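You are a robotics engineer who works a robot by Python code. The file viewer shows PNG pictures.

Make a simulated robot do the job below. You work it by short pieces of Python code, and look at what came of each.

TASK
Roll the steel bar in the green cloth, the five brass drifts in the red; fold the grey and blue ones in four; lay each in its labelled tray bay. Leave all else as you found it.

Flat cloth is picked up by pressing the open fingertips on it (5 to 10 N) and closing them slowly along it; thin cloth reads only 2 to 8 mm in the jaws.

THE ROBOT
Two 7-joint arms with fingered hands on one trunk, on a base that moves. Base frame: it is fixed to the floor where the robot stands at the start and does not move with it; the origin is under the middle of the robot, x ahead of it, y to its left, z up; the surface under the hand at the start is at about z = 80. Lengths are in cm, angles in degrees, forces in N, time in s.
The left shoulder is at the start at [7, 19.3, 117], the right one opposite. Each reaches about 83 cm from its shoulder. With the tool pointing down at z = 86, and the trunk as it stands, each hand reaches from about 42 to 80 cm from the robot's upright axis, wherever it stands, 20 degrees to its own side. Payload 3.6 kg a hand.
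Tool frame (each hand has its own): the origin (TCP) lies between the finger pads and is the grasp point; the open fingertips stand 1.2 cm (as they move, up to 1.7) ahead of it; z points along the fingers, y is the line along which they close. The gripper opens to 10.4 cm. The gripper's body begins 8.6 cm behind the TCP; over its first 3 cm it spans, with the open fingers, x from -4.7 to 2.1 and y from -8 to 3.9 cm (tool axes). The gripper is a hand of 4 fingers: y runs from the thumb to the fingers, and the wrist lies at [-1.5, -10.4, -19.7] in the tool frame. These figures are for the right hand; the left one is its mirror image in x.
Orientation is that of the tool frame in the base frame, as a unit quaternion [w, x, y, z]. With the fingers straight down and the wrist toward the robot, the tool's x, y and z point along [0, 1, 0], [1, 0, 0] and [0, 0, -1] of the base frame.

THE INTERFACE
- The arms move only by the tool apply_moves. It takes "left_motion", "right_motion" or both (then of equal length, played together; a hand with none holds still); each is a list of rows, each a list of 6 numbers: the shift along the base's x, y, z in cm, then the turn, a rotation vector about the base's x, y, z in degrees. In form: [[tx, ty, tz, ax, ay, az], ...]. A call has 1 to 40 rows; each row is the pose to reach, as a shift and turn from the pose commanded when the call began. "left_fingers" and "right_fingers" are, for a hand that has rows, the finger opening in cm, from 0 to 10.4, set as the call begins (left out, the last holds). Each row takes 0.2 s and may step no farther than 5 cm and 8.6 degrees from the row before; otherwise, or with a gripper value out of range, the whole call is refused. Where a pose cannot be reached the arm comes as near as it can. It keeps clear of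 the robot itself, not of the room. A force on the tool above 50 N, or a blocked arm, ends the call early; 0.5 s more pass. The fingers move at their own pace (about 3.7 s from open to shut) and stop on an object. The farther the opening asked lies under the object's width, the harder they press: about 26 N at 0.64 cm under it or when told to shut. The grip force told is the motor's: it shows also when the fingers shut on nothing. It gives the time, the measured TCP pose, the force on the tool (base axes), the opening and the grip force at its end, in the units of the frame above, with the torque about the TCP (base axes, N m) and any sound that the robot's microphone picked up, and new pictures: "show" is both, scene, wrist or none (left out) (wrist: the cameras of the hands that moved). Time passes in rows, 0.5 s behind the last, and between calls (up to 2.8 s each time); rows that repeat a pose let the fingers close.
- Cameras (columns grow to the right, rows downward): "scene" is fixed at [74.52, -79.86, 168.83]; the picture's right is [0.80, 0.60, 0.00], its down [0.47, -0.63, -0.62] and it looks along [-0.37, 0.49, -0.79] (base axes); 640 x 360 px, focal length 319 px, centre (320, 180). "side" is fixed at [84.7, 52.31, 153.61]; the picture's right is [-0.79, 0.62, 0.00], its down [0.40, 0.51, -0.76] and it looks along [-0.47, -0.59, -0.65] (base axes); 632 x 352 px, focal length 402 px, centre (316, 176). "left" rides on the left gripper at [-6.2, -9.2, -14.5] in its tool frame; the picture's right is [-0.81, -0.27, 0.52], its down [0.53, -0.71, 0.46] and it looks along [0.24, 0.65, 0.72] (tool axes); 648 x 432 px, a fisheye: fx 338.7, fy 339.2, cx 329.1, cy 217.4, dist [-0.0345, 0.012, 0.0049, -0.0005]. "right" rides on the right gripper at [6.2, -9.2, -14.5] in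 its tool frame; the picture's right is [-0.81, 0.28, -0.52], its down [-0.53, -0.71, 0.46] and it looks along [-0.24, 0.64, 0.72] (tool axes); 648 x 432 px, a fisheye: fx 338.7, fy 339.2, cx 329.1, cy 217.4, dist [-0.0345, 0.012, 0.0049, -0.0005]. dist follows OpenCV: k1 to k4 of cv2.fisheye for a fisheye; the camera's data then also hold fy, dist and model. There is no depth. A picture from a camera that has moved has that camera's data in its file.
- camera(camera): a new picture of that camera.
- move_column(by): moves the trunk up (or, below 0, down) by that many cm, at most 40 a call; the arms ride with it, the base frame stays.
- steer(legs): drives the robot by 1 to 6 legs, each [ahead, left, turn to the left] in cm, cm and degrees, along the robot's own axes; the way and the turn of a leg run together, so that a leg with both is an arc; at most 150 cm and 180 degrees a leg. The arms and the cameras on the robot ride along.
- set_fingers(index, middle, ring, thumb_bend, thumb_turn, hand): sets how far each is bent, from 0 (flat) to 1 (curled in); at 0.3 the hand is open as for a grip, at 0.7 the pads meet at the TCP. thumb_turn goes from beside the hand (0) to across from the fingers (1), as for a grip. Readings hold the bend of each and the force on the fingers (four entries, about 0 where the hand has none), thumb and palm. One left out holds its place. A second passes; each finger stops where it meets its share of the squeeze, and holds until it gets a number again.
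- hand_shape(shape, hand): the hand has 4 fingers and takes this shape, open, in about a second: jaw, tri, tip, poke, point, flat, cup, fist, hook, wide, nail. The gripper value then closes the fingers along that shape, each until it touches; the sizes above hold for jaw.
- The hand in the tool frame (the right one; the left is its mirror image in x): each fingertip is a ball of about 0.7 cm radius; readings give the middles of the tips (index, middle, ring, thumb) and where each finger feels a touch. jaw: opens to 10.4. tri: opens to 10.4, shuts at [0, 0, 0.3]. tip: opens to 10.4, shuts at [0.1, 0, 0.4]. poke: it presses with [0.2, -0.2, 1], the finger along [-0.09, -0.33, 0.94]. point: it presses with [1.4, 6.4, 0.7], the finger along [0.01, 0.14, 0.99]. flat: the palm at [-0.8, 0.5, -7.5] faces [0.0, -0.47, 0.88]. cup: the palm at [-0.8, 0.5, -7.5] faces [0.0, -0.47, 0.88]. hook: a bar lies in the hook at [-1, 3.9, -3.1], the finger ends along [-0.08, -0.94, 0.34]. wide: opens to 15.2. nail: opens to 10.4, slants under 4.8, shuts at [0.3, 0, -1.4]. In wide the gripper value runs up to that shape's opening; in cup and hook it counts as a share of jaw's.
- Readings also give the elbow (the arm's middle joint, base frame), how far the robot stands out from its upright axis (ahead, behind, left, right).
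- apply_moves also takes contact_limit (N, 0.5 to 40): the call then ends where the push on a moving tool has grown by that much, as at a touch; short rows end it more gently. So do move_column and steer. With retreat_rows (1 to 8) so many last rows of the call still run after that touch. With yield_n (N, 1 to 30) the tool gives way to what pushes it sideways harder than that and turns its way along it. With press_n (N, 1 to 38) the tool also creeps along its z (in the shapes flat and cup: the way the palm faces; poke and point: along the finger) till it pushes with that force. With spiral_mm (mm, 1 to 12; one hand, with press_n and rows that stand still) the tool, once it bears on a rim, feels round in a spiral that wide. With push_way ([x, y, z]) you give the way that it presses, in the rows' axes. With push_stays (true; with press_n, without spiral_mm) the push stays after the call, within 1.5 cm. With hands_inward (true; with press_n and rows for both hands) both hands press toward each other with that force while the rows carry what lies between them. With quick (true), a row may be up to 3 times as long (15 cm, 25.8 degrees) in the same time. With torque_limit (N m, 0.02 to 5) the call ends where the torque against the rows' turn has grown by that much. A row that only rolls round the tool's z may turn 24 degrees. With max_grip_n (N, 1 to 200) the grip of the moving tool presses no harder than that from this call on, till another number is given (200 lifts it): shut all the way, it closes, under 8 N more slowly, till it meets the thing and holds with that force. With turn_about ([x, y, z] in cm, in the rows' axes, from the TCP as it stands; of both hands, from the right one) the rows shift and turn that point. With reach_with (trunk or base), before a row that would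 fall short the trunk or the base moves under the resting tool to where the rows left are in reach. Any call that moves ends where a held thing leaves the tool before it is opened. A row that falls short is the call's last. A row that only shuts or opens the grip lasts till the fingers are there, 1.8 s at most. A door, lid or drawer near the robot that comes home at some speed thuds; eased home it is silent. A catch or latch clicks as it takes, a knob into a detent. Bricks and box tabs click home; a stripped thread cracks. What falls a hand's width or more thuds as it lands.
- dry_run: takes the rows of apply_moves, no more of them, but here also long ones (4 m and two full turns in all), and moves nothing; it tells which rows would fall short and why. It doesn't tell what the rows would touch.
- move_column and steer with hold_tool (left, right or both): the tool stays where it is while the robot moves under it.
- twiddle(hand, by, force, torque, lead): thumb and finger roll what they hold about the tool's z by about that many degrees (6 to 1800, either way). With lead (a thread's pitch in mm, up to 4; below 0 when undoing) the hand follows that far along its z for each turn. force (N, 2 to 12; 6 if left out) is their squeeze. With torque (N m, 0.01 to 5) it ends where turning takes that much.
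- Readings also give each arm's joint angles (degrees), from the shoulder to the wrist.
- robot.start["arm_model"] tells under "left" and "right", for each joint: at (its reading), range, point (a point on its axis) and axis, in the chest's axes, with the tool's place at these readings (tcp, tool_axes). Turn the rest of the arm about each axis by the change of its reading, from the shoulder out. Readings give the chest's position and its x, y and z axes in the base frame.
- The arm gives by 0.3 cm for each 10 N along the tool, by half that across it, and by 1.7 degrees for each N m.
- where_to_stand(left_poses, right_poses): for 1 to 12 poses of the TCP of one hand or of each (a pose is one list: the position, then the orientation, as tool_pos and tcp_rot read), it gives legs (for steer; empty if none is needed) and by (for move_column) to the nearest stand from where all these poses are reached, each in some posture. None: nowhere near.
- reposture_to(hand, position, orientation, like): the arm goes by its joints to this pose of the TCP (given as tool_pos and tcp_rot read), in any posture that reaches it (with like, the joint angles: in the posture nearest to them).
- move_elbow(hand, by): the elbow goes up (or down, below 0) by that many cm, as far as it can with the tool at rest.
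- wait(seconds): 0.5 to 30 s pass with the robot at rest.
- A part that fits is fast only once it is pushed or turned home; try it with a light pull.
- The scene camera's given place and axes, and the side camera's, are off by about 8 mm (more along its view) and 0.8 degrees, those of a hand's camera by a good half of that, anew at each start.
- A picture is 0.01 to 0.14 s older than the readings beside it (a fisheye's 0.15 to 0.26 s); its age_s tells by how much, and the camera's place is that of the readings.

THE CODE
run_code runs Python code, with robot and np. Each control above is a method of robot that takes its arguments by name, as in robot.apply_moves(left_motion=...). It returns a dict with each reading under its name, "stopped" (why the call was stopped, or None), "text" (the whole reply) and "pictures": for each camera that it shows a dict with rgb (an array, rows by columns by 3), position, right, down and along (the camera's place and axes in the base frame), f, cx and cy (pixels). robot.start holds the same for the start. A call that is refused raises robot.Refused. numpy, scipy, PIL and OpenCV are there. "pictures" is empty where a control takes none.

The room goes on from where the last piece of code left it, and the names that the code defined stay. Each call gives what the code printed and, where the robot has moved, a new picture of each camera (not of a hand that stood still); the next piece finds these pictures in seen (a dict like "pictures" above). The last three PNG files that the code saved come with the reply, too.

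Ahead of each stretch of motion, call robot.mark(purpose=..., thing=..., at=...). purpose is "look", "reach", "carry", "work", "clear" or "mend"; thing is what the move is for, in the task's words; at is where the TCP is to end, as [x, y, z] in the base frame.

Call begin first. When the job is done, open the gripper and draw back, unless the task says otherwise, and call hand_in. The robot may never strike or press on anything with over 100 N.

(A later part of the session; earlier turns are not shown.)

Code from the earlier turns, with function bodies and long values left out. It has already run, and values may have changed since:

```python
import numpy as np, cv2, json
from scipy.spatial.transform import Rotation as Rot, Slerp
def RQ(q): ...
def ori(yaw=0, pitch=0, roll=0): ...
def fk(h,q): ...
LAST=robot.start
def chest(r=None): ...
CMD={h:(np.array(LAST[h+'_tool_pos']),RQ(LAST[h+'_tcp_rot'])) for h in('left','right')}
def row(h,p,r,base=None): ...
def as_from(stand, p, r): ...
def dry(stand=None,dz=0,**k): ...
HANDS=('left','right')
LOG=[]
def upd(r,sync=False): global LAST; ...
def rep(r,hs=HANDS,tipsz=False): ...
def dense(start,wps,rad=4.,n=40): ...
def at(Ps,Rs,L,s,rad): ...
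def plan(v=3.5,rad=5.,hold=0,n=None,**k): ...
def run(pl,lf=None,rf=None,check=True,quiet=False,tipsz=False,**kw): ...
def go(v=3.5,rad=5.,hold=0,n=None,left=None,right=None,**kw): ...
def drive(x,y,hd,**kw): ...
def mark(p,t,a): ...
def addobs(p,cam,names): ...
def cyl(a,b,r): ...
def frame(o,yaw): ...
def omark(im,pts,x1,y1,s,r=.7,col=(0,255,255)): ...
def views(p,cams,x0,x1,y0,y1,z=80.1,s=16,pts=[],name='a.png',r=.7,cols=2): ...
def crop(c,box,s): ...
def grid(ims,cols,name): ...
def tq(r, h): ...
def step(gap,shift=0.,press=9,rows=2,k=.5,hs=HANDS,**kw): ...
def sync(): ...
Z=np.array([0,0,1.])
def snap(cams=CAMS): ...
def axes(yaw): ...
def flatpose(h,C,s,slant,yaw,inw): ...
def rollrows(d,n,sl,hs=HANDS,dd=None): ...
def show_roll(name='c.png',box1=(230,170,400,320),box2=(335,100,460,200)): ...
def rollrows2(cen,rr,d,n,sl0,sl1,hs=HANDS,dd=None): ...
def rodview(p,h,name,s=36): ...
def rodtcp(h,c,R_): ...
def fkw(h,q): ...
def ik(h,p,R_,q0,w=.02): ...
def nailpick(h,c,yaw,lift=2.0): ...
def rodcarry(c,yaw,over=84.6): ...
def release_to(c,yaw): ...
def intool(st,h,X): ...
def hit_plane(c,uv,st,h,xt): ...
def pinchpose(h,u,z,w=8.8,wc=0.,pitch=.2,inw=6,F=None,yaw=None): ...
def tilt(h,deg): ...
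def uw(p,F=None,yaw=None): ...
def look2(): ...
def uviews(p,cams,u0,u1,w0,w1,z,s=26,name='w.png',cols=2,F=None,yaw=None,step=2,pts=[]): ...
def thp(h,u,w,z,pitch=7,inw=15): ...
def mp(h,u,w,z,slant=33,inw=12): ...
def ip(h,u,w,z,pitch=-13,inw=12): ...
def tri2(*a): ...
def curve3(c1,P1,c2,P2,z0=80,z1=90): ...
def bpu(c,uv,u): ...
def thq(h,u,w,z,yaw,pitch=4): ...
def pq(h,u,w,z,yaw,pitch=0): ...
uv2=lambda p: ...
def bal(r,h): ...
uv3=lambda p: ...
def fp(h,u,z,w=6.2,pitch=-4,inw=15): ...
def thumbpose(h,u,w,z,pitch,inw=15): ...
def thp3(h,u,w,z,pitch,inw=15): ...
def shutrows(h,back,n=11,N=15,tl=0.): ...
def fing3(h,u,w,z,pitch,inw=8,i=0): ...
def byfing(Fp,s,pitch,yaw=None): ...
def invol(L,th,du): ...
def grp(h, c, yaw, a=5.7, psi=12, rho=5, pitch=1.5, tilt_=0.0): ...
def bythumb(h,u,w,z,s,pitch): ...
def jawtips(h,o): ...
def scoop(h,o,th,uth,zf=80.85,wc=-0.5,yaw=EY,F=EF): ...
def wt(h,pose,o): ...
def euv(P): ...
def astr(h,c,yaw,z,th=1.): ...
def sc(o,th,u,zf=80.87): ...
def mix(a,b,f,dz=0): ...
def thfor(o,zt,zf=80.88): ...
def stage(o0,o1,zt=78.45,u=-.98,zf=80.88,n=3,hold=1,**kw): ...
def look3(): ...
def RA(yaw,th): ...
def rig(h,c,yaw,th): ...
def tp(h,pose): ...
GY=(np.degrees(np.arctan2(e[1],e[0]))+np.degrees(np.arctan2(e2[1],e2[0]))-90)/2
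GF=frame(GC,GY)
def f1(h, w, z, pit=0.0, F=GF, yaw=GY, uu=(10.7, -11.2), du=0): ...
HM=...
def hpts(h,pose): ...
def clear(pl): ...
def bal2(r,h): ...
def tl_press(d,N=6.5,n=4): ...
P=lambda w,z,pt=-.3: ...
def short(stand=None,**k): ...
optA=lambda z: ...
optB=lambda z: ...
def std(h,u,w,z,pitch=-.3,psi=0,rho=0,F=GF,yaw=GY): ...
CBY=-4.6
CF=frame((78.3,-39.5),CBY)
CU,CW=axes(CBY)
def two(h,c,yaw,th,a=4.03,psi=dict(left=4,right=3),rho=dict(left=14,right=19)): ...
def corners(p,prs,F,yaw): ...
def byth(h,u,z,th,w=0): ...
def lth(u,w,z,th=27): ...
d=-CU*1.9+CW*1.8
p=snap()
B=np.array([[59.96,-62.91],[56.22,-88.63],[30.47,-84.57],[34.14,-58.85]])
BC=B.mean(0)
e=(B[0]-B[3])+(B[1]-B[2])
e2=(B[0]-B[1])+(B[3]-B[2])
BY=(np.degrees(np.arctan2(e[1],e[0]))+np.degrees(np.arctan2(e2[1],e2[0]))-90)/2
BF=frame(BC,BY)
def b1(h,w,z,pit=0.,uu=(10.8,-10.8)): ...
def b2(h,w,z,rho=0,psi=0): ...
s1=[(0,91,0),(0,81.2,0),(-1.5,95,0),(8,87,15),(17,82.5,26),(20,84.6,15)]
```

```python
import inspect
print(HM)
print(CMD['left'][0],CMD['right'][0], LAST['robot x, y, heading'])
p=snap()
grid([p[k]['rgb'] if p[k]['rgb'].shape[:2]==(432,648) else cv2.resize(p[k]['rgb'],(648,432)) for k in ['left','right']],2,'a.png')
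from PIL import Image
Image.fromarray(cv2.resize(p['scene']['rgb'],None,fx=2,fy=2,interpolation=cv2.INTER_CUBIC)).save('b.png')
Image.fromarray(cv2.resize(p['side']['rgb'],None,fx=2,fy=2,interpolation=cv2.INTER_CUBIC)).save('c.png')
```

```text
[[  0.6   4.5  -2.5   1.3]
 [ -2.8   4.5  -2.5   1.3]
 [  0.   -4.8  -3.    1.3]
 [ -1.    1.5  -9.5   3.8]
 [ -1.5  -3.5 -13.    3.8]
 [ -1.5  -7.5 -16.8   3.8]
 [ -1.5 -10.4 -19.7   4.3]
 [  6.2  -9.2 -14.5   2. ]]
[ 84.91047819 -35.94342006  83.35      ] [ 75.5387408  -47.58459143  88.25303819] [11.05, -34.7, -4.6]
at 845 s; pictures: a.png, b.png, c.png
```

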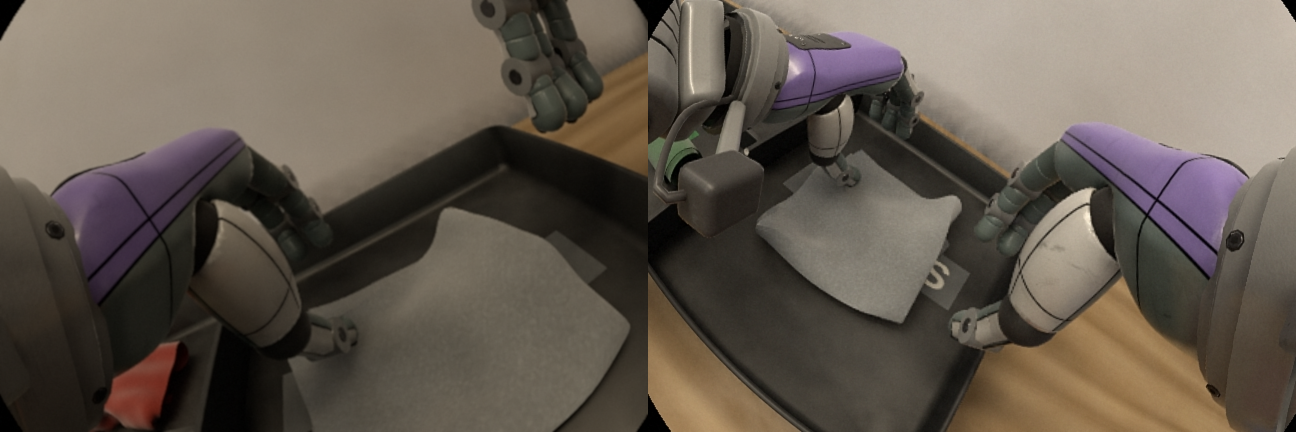

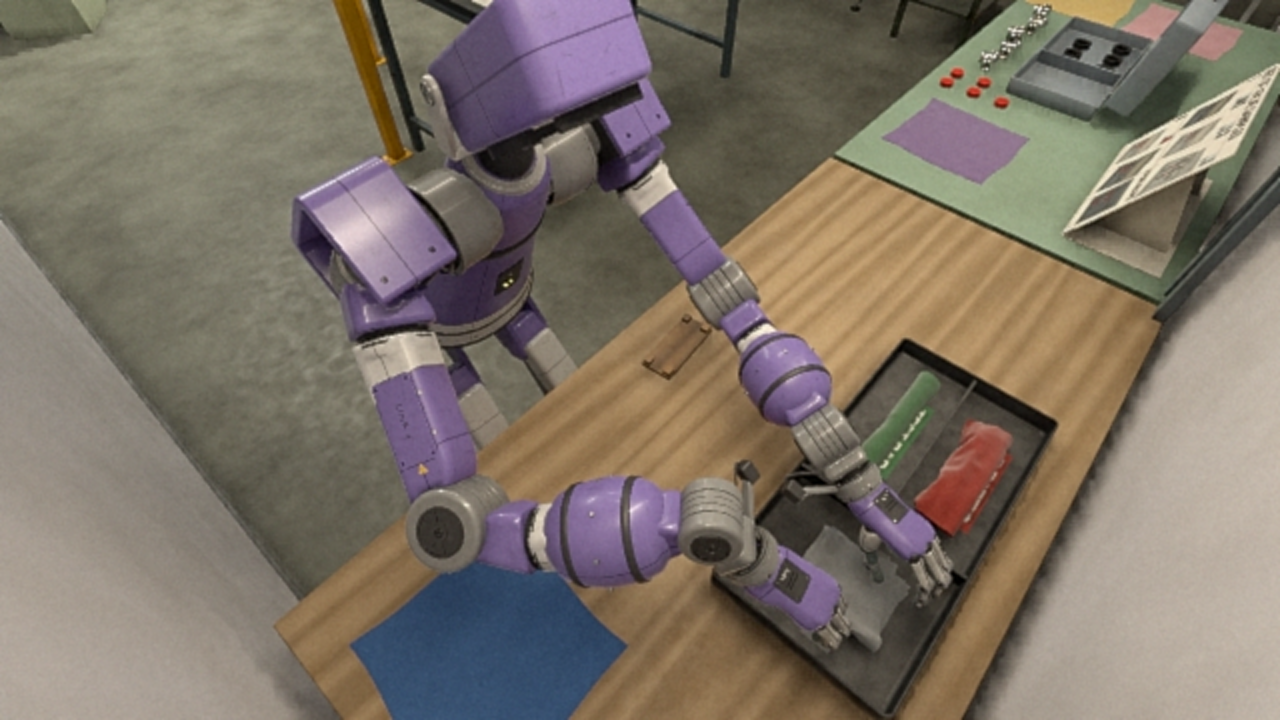

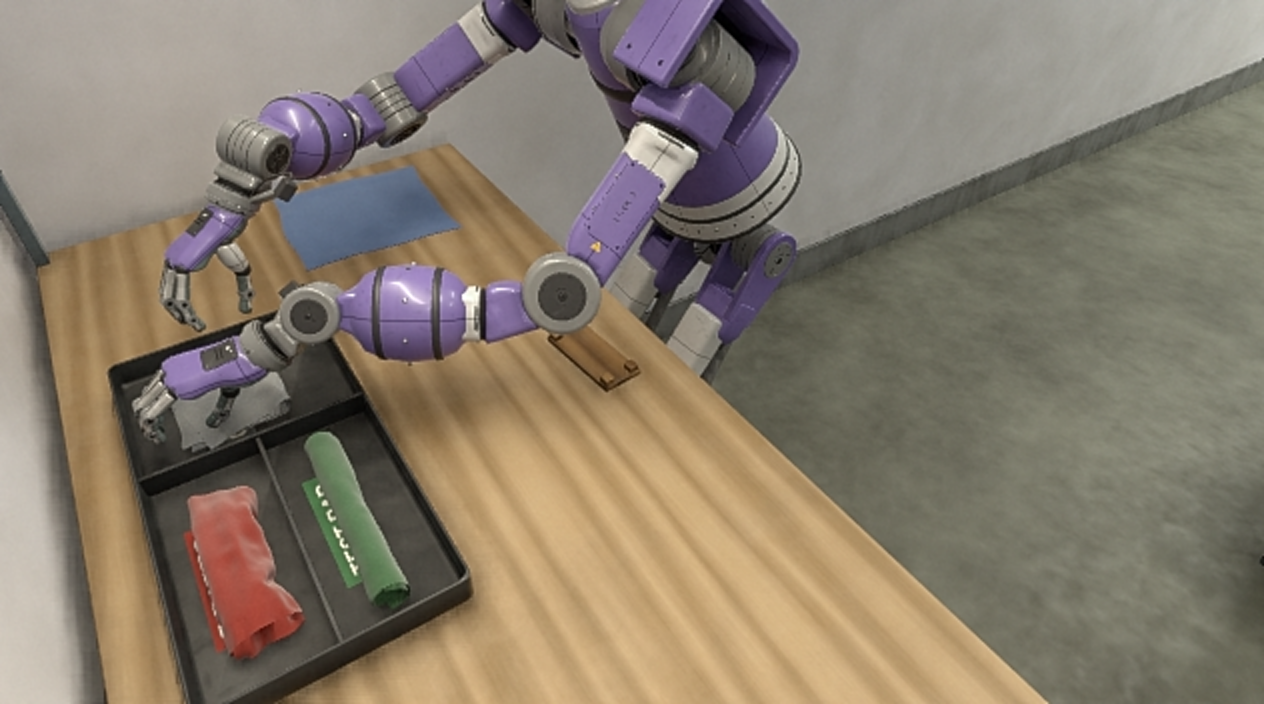

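```python
pL,RL=CMD['left']
tgt=pL+np.array([-2.5,0.8,7.5])
mark('clear','grey cloth',tgt)
r=go(left=[(pL+[0,0,2.5],RL),(tgt,RL)],v=2.0,rad=2.)
sync()
p=snap()
uviews(p,['left','right','scene','side'],-14,14,-13,13,81.3,s=22,name='w.png',F=CF,yaw=CBY)
grid([p['left']['rgb'],p['right']['rgb']],2,'a.png')
```

```text
t 846.8 stopped None base [11.05, -34.7, -4.6] chest [16.59, -34.75, 118.08]
  left [82.4, -35.05, 90.85] F [0.2, -0.1, 0.3] T [0.04, 0.07, -0.02] gap 4.61 grip 0.1 ff [0.0, 0.0, 0.1, 0.1, 0.0, 0.0] q [69.6, 13.0, -35.8, 82.6, 5.4, -51.6, 38.8]
at 847 s; pictures: scene, left, side, w.png, a.png
```

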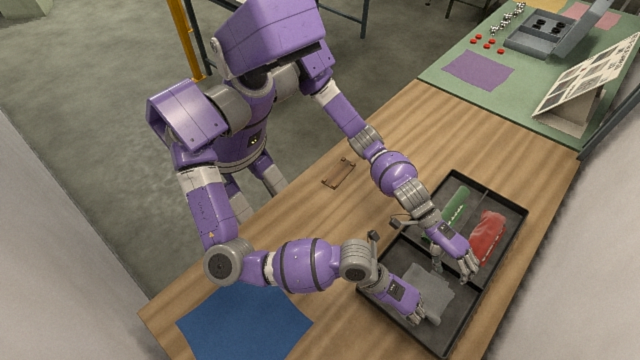

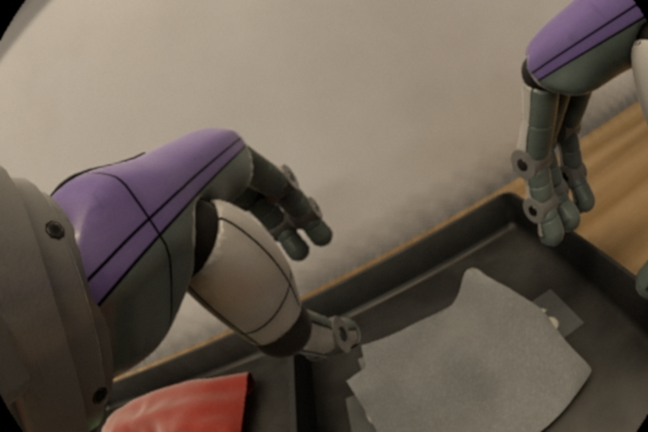

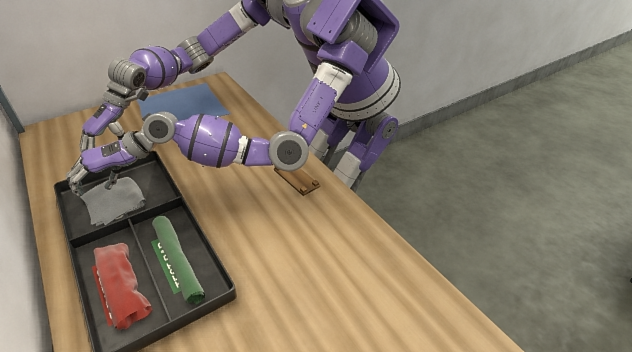

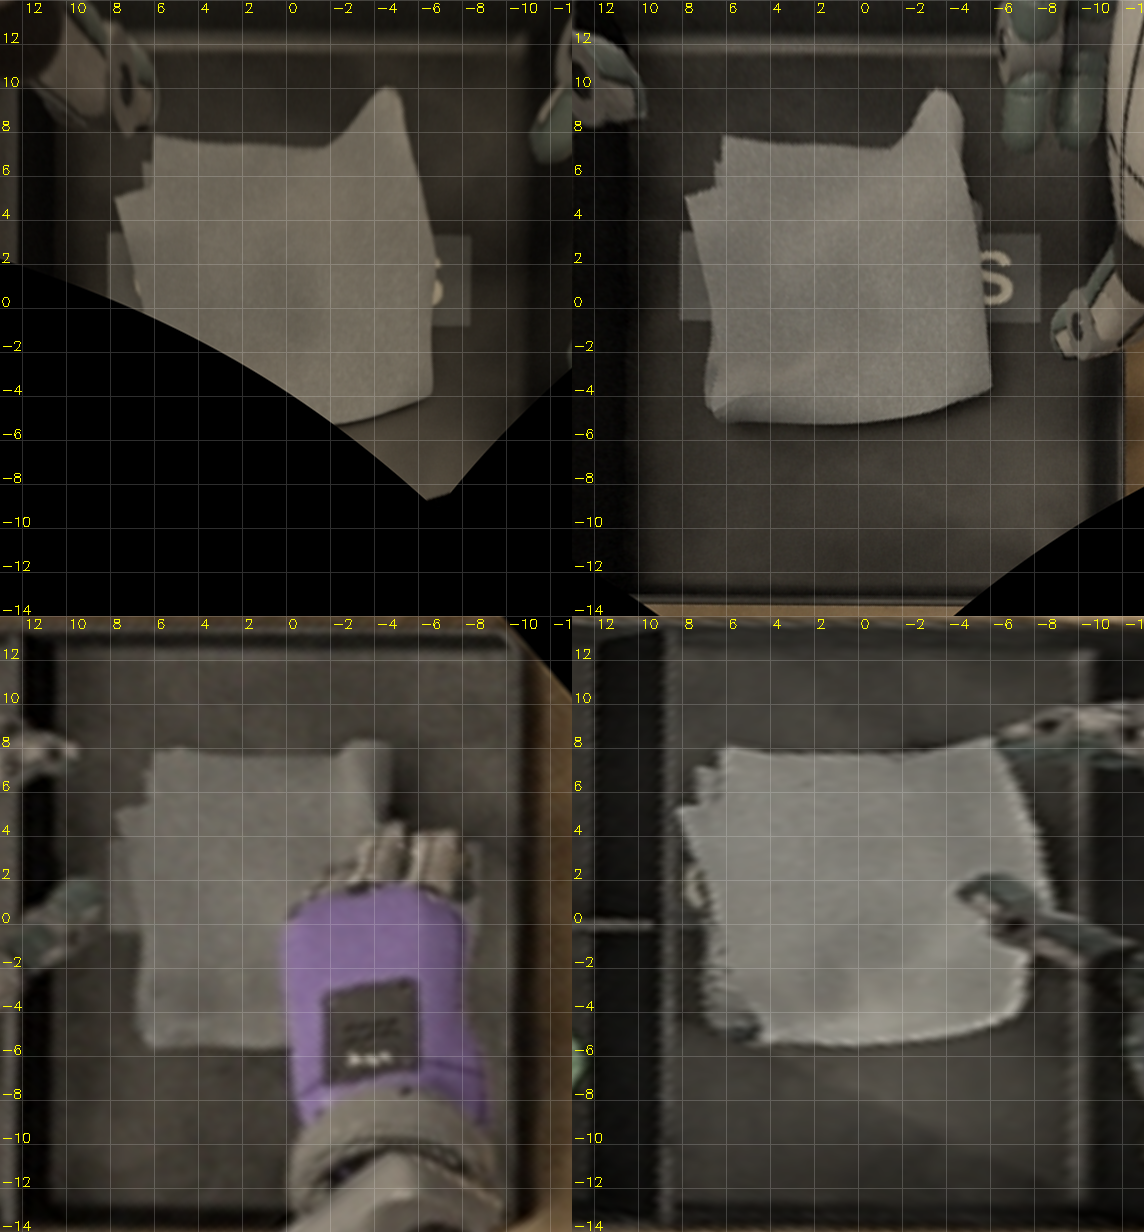

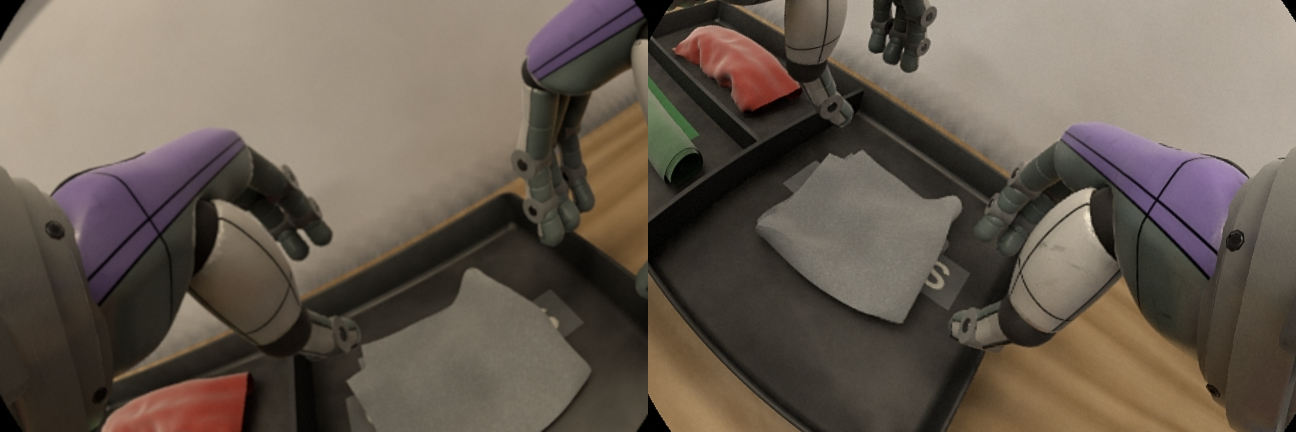

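```python
stand=(7,-28,-45)
UU=(11.3,-10.3)
H={h:as_from(stand,*b1(h,-0.2,92,-.3,UU)) for h in HANDS}
for h in HANDS: print(h,H[h][0],CMD[h][0], (H[h][1]*CMD[h][1].inv()).as_rotvec(degrees=True))
pl=plan(3.5,4.,left=[(CMD['left'][0]+[-3,1,2],mix(CMD['left'],H['left'],.15)[1]),H['left']],right=[(CMD['right'][0]+[-1.5,-1,3.5],mix(CMD['right'],H['right'],.15)[1]),H['right']])
print(len(pl['left']),clear(pl))
dry(**pl)
print({k:LAST[k] for k in LAST if 'elbow' in k or 'stands' in k or 'out' in k})
print(LAST['text'])
```

```text
left [ 79.49027677 -38.98694093  92.        ] [ 82.4  -35.05  90.85] [ 22.44066184  18.76561467 -48.2952809 ]
right [ 61.13803631 -50.37795801  92.        ] [ 75.5  -47.62  88.28] [ -4.7716681    9.56960963 -63.75457933]
13 [4.3, 4.8, 5.0, 4.6, 4.1, 3.8, 3.7, 3.7, 3.9, 4.2, 4.6, 5.0, 5.2]
every row is in reach
left fingertips at the last pose, as now bent (base frame): [[80.6, -41.9, 91.6], [82.0, -41.0, 91.6], [83.5, -40.2, 91.9], [77.9, -36.4, 91.7]]
right fingertips at the last pose, as now bent (base frame): [[63.2, -52.6, 91.6], [61.8, -53.5, 91.6], [60.3, -54.4, 92.0], [59.5, -47.7, 91.7]]
{'left_elbow': [42.4, -12.1, 95.7], 'right_elbow': [39.3, -67.4, 99.8], "left joints allow a turn about the tool's z of": [100.0, -110.0], 'stands out': [76.0, 26.0, 32.0, 39.0]}
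time: 846.8
left_tool_pos: [82.4, -35.05, 90.85]
left_tcp_rot: [0.222, 0.737, 0.631, 0.098]
left_contact_force: [0.2, -0.1, 0.3]
left_torque: [0.04, 0.07, -0.02]
left_finger_gap: 4.61
left_finger_force: 0.1
left_shape: jaw
left_bend: [0.52, 0.53, 0.52, 0.53, 1.0]
left_finger forces: [0.0, 0.0, 0.1, 0.1, 0.0, 0.0]
left_fingertips: [[-0.56, 3.01, 0.46], [1.1, 3.0, 0.47], [2.77, 3.16, 0.1], [-0.01, -3.02, 0.28]]
left_joint angles: [69.6, 13.0, -35.8, 82.6, 5.4, -51.6, 38.8]
left_elbow: [42.4, -12.1, 95.7]
right_tool_pos: [75.5, -47.62, 88.28]
right_tcp_rot: [-0.018, 0.668, 0.739, 0.085]
right_contact_force: [-0.5, -0.1, 0.2]
right_torque: [0.0, -0.05, -0.01]
right_finger_gap: 4.54
right_finger_force: 0.0
right_shape: jaw
right_bend: [0.52, 0.52, 0.52, 0.53, 1.0]
right_finger forces: [0.0, 0.0, 0.0, 0.0, 0.0, 0.1]
right_fingertips: [[0.64, 3.04, 0.37], [-1.09, 2.97, 0.43], [-2.84, 2.97, 0.08], [-0.05, -3.05, 0.24]]
right_joint angles: [77.4, 25.4, -45.6, 85.8, 35.1, -66.0, 33.3]
right_elbow: [39.3, -67.4, 99.8]
left joints allow a turn about the tool's z of: [100.0, -110.0]
trunk travel left (down, up): [-40.5, 13.1]
robot x, y, heading: [11.05, -34.7, -4.6]
stands out: [76.0, 26.0, 32.0, 39.0]
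chest position: [16.59, -34.75, 118.08]
chest axes: [[0.8813, -0.0689, -0.4675], [0.0779, 0.997, 0.0], [0.466, -0.0365, 0.884]]
stops so far: 2
at 847 s; pictures: scene, side
```

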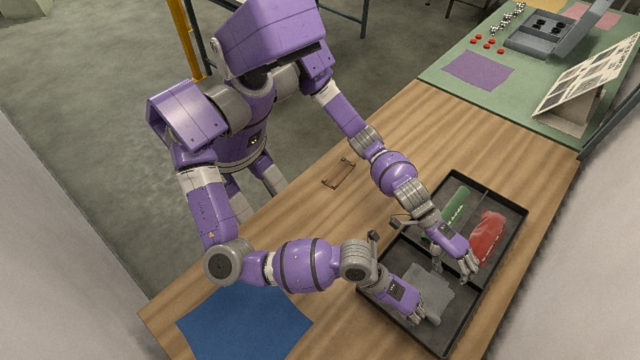

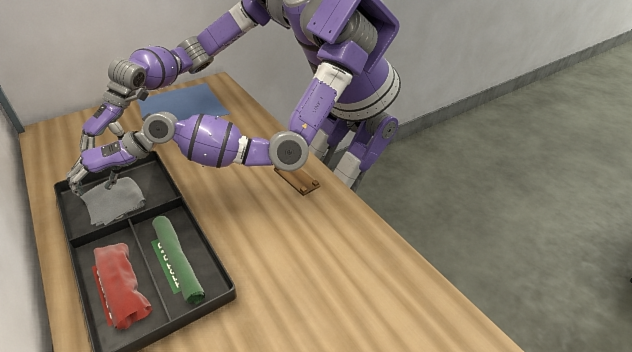

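```python
mark('reach','blue cloth',b1('right',-0.2,81.4,-.3,UU)[0])
r=run(pl,lf=5.0,rf=5.0)
def to_stand(stand,p):
    x,y,hd=LAST['robot x, y, heading'];A=Rot.from_euler('z',stand[2]-hd,degrees=True)
    return A.apply(np.array(p,float)-[x,y,0])+[stand[0],stand[1],0]
print(r['right_elbow'],r['left_elbow'],to_stand(stand,r['right_elbow']),to_stand(stand,r['left_elbow']),r['stands out'])
```

```text
t 849.9 stopped None base [11.05, -34.7, -4.6] chest [16.58, -34.74, 118.13]
  left [79.47, -39.03, 92.02] F [0.3, -0.1, 0.4] T [0.03, 0.04, -0.03] gap 4.97 grip 0.0 ff [0.0, 0.0, 0.0, 0.1, 0.1, 0.0] q [96.9, 7.1, -47.0, 47.2, 63.3, -68.7, -27.9]
  right [61.17, -50.43, 91.99] F [-0.2, -0.1, 0.0] T [0.0, -0.03, 0.01] gap 4.93 grip 0.0 ff [0.0, 0.0, 0.0, 0.0, 0.1, 0.0] q [105.8, 29.9, -85.8, 108.7, 50.1, -115.1, 124.9]
[43.7, -69.2, 111.5] [49.8, -16.2, 107.9] [  9.50408915 -75.43418638 111.5       ] [ 48.49982759 -39.02618748 107.9       ] [75.0, 26.0, 29.0, 38.0]
at 850 s; pictures: scene, right, left, side
```

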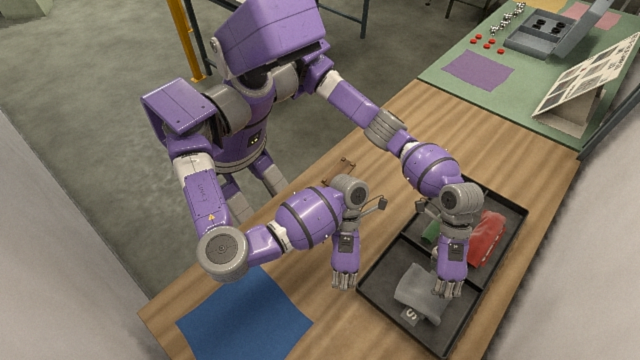

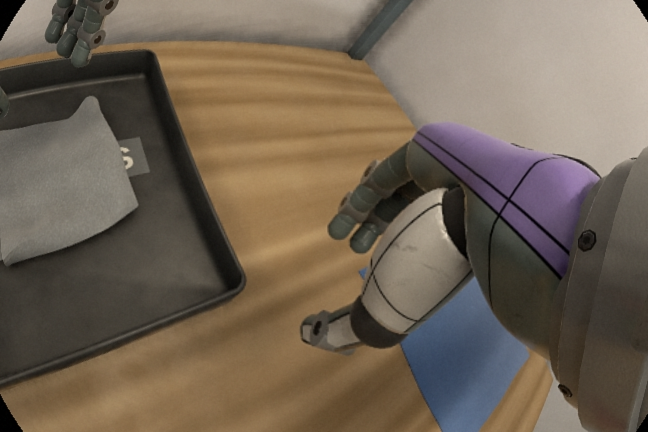

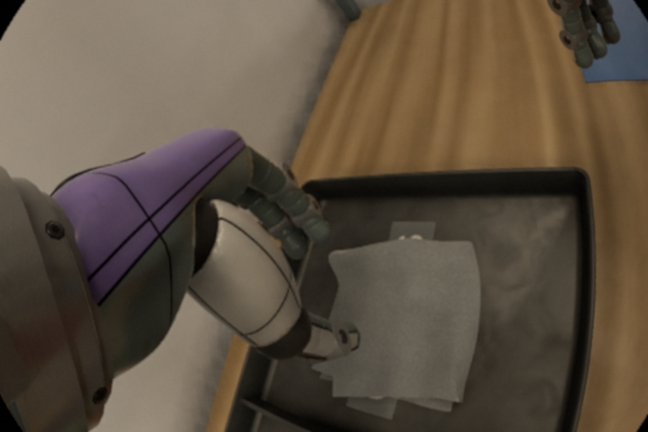

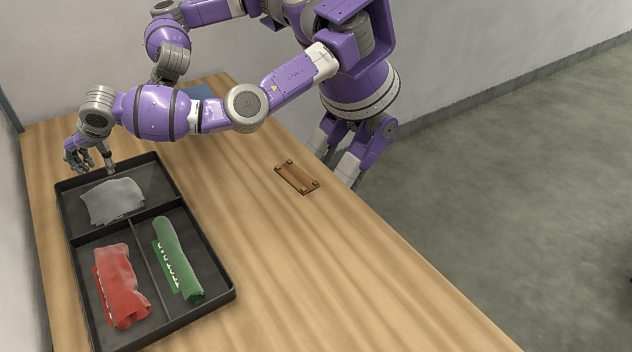

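```python
r=drive(*stand)
for h in HANDS: print(h,uw(CMD[h][0],BF,BY).round(2),(CMD[h][1]*b1(h,0,92,-.3)[1].inv()).as_rotvec(degrees=True).round(2))
print(r['right_elbow'])
p=snap()
uviews(p,['left','right','scene','side'],-17,17,-17,17,80.15,s=18,name='w.png',F=BF,yaw=BY)
```

```text
t 852.3 stopped None base [7.33, -27.49, -45.6] chest [11.12, -31.32, 118.13]
  left [55.74, -75.85, 91.93] F [0.0, -0.4, 0.6] T [0.1, -0.02, -0.02] gap 4.97 grip 0.1 ff [0.0, 0.0, 0.0, 0.0, 0.0, 0.1] q [96.8, 7.2, -47.0, 47.2, 63.2, -68.6, -27.8]
  right [34.45, -72.39, 91.99] F [-0.4, 0.3, 0.0] T [-0.05, -0.04, 0.03] gap 4.93 grip 0.0 ff [0.1, 0.0, 0.1, 0.1, 0.0, 0.0] q [105.8, 29.8, -85.7, 108.7, 50.2, -115.2, 124.8]
left [10.74 -0.51 91.93] [-0.08 -0.09 -0.37]
right [-10.83  -0.27  91.99] [-0.06  0.14 -0.6 ]
[8.9, -75.1, 111.5]
at 852 s; pictures: scene, right, left, side, w.png
```

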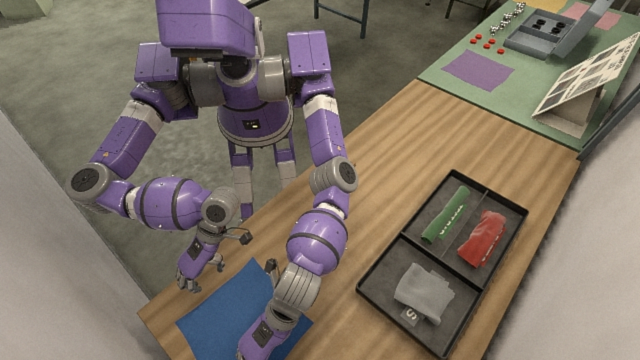

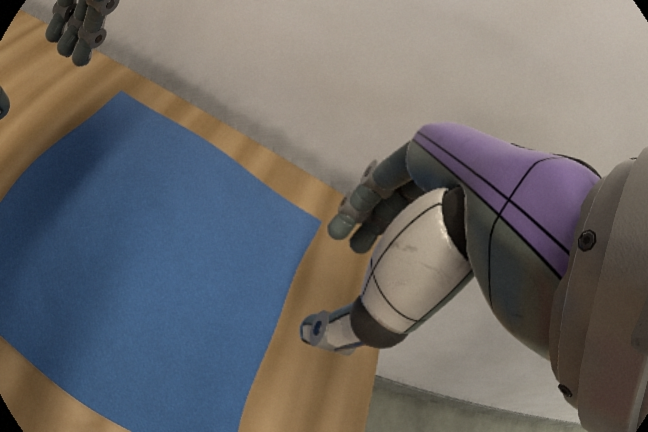

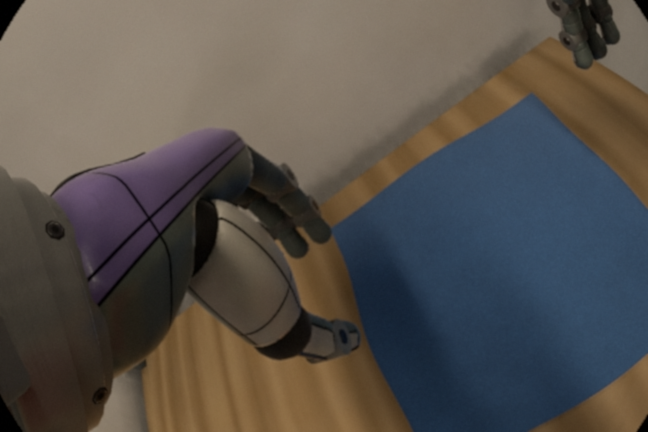

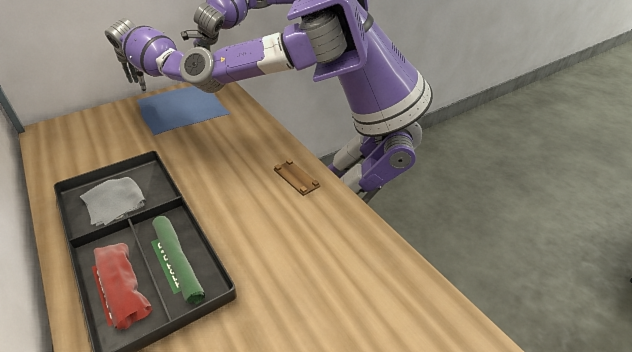

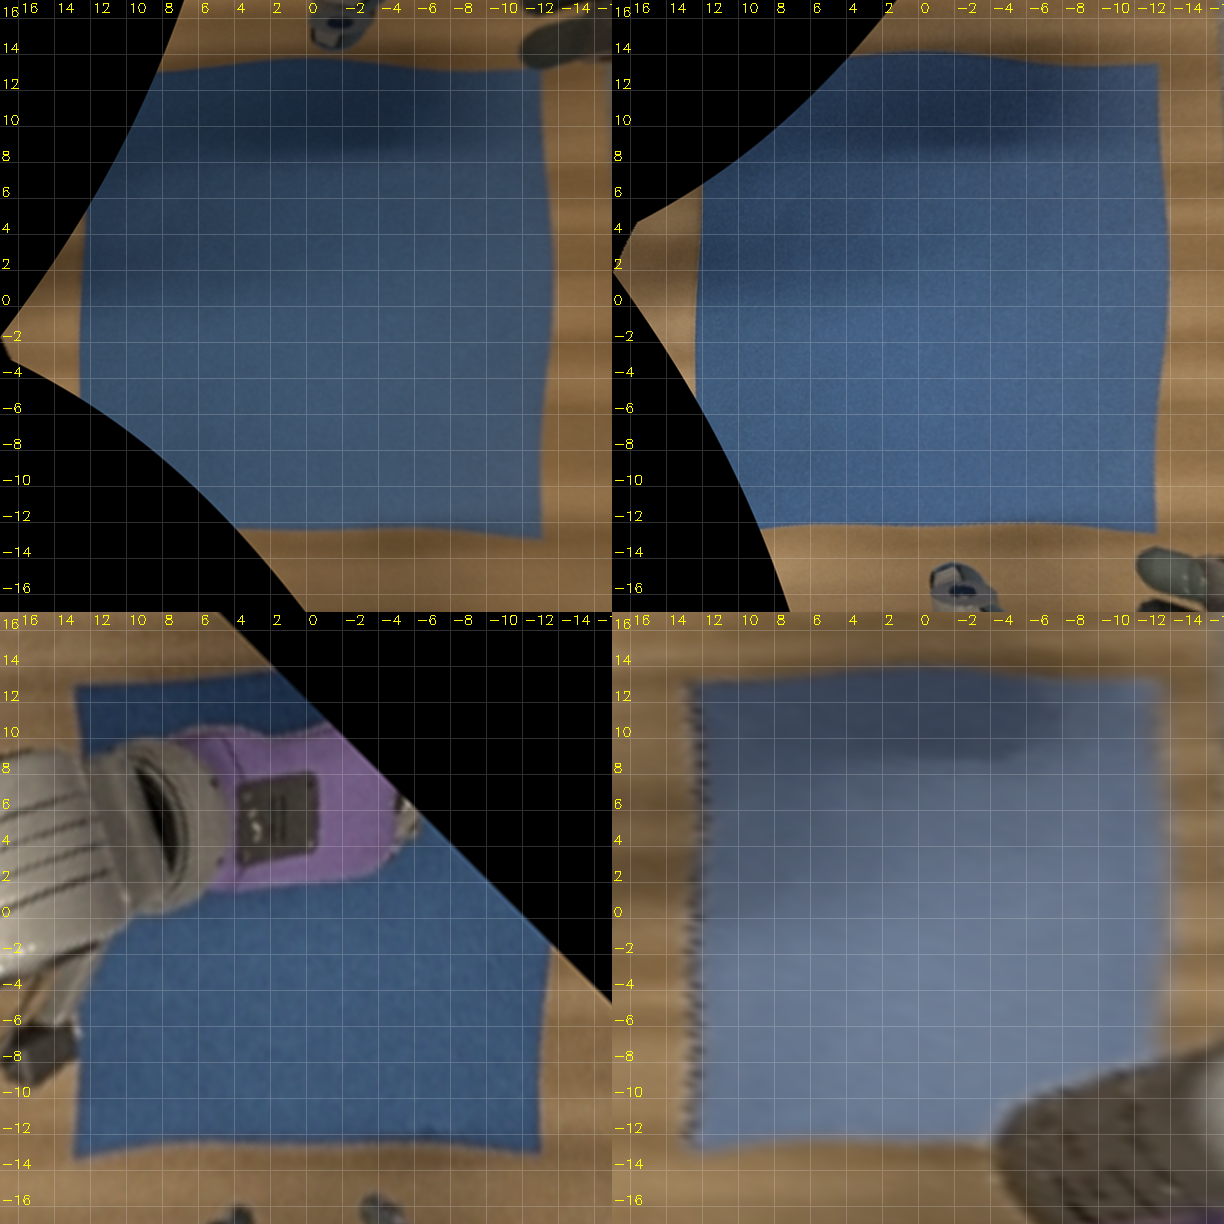

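```python
import linecache
ks=[k for k in linecache.cache if not k.startswith('/')]
print(len(ks),ks[-5:])
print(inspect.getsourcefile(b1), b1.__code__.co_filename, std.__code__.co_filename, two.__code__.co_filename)
for i,l in enumerate(LOG[-45:]):
    print(len(LOG)-45+i,l['time'],l['stopped'],[ (l[h+'_tool_pos'],l[h+'_finger_gap'],l[h+'_contact_force'][2]) for h in HANDS])
```

```text
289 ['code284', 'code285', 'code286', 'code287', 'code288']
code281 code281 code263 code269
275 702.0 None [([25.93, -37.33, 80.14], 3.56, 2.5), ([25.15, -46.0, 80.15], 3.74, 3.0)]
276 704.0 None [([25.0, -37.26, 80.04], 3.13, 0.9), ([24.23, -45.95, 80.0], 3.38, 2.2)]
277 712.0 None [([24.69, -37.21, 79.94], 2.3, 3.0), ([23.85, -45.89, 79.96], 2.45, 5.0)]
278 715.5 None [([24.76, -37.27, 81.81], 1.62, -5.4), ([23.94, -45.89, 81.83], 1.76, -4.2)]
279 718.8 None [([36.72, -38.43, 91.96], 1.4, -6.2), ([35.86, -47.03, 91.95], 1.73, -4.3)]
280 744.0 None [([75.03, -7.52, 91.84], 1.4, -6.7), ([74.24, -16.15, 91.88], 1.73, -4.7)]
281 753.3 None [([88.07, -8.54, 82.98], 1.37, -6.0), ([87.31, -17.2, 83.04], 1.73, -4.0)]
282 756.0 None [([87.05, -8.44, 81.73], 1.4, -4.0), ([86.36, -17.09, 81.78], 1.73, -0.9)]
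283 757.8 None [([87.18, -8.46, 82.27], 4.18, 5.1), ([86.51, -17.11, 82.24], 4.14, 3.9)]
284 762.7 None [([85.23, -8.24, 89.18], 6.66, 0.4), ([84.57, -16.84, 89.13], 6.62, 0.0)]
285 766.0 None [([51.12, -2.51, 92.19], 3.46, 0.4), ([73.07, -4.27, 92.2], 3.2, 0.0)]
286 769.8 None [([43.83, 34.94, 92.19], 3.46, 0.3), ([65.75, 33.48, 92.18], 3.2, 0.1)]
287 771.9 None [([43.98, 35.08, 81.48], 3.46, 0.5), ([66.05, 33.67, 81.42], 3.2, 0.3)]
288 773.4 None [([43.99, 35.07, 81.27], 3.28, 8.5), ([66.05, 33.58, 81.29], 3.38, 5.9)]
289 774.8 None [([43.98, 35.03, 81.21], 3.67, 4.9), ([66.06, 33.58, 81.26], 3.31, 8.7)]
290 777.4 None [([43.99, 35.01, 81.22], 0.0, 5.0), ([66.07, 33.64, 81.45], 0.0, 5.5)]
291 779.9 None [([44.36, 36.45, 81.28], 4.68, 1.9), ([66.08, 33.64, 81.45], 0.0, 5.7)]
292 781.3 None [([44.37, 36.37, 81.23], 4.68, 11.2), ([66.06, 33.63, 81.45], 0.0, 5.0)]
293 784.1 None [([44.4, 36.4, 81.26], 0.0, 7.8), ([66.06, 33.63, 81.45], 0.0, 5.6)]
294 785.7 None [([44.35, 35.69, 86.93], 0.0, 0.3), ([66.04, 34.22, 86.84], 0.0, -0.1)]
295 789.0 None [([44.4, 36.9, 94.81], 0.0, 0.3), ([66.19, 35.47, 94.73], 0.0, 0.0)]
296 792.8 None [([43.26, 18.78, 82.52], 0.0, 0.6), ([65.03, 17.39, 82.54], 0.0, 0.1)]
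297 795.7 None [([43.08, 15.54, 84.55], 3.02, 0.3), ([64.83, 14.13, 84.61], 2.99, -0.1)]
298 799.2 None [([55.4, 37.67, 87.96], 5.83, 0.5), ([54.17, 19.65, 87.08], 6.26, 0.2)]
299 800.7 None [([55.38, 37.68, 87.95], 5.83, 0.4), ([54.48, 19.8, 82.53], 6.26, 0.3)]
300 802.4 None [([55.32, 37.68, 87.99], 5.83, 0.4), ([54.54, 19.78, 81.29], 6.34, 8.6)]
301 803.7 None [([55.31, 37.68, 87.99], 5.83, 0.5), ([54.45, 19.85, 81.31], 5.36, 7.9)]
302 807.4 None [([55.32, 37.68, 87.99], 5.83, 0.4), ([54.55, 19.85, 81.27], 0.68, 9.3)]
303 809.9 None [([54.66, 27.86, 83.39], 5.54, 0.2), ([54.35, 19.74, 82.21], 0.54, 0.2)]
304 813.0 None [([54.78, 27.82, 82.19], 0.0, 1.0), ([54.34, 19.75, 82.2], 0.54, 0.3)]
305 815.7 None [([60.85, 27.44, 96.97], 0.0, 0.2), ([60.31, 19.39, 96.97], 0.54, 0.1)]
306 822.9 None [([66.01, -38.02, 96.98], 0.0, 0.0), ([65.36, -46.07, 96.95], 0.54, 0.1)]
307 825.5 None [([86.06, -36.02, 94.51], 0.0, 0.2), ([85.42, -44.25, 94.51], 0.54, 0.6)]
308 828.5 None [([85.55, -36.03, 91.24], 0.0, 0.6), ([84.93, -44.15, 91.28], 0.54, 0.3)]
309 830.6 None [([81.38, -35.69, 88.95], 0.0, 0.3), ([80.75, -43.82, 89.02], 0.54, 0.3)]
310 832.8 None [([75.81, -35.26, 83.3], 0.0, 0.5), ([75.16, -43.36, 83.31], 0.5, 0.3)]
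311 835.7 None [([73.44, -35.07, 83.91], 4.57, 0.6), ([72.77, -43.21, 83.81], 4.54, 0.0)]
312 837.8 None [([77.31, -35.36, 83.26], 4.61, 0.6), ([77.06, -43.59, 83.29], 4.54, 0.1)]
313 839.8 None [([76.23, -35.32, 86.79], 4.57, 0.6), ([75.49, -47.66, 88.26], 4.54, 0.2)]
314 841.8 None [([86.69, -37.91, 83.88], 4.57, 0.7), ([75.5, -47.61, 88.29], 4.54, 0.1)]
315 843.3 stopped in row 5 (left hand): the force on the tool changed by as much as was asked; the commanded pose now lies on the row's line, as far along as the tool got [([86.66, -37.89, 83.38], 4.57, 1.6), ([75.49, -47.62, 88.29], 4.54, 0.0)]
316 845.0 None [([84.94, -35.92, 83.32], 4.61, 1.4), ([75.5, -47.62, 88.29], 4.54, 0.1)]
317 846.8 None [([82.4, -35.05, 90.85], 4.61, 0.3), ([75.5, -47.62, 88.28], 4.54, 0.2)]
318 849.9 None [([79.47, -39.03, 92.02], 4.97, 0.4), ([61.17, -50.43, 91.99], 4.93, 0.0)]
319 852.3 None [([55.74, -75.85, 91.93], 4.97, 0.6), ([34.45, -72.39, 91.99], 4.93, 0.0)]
at 852 s; pictures: none, as the robot has not moved
```

```python
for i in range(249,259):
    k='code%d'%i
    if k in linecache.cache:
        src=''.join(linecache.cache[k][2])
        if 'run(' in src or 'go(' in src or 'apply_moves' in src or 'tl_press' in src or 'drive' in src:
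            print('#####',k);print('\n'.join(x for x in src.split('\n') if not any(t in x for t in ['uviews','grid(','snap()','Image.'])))
for i in range(287,295):
    l=LOG[i]
    for h in HANDS: print(i,h,uw(l[h+'_tool_pos'],GF,GY).round(2),l[h+'_contact_force'],l[h+'_finger forces'],l[h+'_fingertips'],(RQ(l[h+'_tcp_rot']).inv()*f1(h,0,80,0)[1]).as_rotvec(degrees=True).round(2))
```

```text
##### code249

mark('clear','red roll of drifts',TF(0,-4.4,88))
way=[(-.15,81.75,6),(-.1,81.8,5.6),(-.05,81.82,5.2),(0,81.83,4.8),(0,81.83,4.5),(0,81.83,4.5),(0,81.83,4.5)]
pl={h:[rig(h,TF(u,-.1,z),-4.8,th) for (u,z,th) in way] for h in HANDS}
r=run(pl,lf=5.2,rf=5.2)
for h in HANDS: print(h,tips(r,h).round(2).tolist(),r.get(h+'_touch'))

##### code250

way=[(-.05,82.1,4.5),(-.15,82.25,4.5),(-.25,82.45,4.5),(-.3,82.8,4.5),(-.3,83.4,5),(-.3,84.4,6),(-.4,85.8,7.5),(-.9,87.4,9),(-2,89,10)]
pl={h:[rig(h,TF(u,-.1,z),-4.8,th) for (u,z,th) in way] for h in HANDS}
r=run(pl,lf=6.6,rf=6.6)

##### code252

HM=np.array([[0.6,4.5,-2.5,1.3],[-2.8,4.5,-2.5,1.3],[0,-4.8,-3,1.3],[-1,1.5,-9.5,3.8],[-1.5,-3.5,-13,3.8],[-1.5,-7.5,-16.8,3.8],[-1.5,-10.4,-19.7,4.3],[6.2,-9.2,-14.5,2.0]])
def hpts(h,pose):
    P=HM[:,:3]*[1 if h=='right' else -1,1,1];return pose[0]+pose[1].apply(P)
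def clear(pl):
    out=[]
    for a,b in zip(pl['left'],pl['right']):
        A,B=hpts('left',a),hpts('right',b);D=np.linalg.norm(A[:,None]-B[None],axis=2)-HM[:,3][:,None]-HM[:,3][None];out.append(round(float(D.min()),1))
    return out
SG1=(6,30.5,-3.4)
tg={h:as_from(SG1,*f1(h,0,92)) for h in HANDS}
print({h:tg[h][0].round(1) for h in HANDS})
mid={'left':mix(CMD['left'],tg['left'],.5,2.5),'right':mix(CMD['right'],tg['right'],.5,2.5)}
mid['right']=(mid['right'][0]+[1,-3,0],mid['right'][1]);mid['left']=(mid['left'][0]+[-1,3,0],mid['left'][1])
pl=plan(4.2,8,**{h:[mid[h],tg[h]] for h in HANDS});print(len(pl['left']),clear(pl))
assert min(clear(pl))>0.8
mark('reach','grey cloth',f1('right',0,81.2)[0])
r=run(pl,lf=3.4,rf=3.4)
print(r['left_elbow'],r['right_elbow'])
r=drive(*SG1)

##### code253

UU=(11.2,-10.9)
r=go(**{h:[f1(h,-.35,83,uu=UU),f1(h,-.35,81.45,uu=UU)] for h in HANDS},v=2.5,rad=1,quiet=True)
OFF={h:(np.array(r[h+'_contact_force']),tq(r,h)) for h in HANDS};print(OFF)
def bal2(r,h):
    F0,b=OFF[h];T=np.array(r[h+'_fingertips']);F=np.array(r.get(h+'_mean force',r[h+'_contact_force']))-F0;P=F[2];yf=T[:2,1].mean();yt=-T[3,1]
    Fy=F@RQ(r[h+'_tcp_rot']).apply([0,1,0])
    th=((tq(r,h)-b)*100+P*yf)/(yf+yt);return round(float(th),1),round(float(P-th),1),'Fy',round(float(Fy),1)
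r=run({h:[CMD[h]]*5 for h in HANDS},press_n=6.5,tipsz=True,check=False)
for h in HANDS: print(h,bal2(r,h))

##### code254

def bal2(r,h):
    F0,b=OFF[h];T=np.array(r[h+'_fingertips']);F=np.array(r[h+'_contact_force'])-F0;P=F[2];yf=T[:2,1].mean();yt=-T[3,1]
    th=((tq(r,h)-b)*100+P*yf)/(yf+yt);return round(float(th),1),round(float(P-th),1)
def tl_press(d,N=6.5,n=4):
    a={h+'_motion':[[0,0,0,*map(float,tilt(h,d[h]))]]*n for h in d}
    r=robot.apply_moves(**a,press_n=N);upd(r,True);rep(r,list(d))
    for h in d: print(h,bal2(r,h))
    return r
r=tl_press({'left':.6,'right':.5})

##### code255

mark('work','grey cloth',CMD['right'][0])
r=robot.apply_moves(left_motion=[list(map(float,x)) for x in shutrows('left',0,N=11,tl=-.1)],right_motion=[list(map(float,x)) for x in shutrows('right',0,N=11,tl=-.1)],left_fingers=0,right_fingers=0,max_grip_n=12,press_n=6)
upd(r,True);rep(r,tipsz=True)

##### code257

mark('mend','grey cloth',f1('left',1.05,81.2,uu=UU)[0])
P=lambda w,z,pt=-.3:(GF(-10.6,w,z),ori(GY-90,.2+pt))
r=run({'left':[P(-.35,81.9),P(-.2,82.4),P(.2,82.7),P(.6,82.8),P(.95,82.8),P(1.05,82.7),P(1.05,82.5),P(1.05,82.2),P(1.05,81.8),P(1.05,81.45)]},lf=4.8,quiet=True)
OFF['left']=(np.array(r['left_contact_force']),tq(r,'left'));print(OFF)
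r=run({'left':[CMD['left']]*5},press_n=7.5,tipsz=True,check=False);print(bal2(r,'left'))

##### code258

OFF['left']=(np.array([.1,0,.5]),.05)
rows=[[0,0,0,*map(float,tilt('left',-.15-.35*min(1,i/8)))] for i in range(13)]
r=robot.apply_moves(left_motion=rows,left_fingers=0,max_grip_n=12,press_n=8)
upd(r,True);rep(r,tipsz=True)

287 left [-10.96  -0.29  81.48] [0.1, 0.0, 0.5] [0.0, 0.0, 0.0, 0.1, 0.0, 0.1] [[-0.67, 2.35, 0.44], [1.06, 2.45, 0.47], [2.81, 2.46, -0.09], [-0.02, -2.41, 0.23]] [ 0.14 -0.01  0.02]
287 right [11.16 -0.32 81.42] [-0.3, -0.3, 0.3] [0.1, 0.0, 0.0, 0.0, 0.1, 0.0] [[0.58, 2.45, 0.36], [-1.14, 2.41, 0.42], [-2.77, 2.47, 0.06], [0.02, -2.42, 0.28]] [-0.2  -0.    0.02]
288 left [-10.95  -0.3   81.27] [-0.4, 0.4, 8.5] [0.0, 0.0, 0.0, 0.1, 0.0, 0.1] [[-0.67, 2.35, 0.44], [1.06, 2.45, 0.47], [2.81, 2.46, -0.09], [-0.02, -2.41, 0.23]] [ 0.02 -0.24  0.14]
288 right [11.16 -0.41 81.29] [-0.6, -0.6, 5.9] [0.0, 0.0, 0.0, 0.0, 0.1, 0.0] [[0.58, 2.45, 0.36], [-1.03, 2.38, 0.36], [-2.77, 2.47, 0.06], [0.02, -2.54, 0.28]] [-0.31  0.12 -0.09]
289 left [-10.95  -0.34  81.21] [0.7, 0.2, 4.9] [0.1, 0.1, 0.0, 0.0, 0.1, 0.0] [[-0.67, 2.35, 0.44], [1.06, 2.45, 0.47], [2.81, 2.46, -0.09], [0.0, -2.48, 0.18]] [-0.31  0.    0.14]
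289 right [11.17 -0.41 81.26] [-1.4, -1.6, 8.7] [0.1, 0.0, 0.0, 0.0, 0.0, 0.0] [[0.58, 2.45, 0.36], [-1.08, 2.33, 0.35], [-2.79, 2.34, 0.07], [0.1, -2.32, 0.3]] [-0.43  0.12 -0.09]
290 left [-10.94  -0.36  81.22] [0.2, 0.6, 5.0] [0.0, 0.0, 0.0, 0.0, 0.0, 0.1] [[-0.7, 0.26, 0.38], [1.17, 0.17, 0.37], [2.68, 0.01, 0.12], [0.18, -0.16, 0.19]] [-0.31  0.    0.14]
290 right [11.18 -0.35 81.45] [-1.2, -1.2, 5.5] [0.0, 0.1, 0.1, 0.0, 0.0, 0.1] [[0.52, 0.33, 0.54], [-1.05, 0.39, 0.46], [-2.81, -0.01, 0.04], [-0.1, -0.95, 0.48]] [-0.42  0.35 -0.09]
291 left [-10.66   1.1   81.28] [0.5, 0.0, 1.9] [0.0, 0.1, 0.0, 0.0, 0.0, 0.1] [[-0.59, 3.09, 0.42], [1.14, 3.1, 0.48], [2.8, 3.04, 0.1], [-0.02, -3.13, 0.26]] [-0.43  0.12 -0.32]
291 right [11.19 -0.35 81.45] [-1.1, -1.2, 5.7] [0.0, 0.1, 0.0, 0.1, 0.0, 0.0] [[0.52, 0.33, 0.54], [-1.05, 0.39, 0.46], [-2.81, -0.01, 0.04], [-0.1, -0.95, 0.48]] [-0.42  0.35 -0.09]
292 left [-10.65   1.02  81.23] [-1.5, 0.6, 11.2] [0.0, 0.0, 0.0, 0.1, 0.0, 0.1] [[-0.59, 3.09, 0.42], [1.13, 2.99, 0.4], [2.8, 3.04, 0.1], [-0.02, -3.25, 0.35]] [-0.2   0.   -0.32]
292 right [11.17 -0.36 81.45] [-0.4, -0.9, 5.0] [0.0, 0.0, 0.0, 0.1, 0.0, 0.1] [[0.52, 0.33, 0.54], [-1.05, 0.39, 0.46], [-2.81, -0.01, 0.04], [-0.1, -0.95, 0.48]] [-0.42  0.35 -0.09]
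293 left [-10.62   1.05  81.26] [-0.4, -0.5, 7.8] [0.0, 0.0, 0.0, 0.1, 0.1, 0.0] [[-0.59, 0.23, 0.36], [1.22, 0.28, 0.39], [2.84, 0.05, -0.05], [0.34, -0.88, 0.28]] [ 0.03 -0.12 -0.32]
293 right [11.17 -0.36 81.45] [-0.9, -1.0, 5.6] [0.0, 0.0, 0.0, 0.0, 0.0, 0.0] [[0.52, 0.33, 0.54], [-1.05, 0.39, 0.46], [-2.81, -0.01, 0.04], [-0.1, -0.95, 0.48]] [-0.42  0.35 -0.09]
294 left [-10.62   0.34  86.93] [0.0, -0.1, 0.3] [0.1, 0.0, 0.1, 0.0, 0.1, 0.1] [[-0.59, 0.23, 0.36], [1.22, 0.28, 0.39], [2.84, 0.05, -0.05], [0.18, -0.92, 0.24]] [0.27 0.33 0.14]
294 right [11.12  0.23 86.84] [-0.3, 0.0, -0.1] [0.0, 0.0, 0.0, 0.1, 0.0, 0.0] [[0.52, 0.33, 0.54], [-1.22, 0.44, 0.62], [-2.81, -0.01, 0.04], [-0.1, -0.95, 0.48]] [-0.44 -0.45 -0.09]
at 852 s; pictures: none, as the robot has not moved
```

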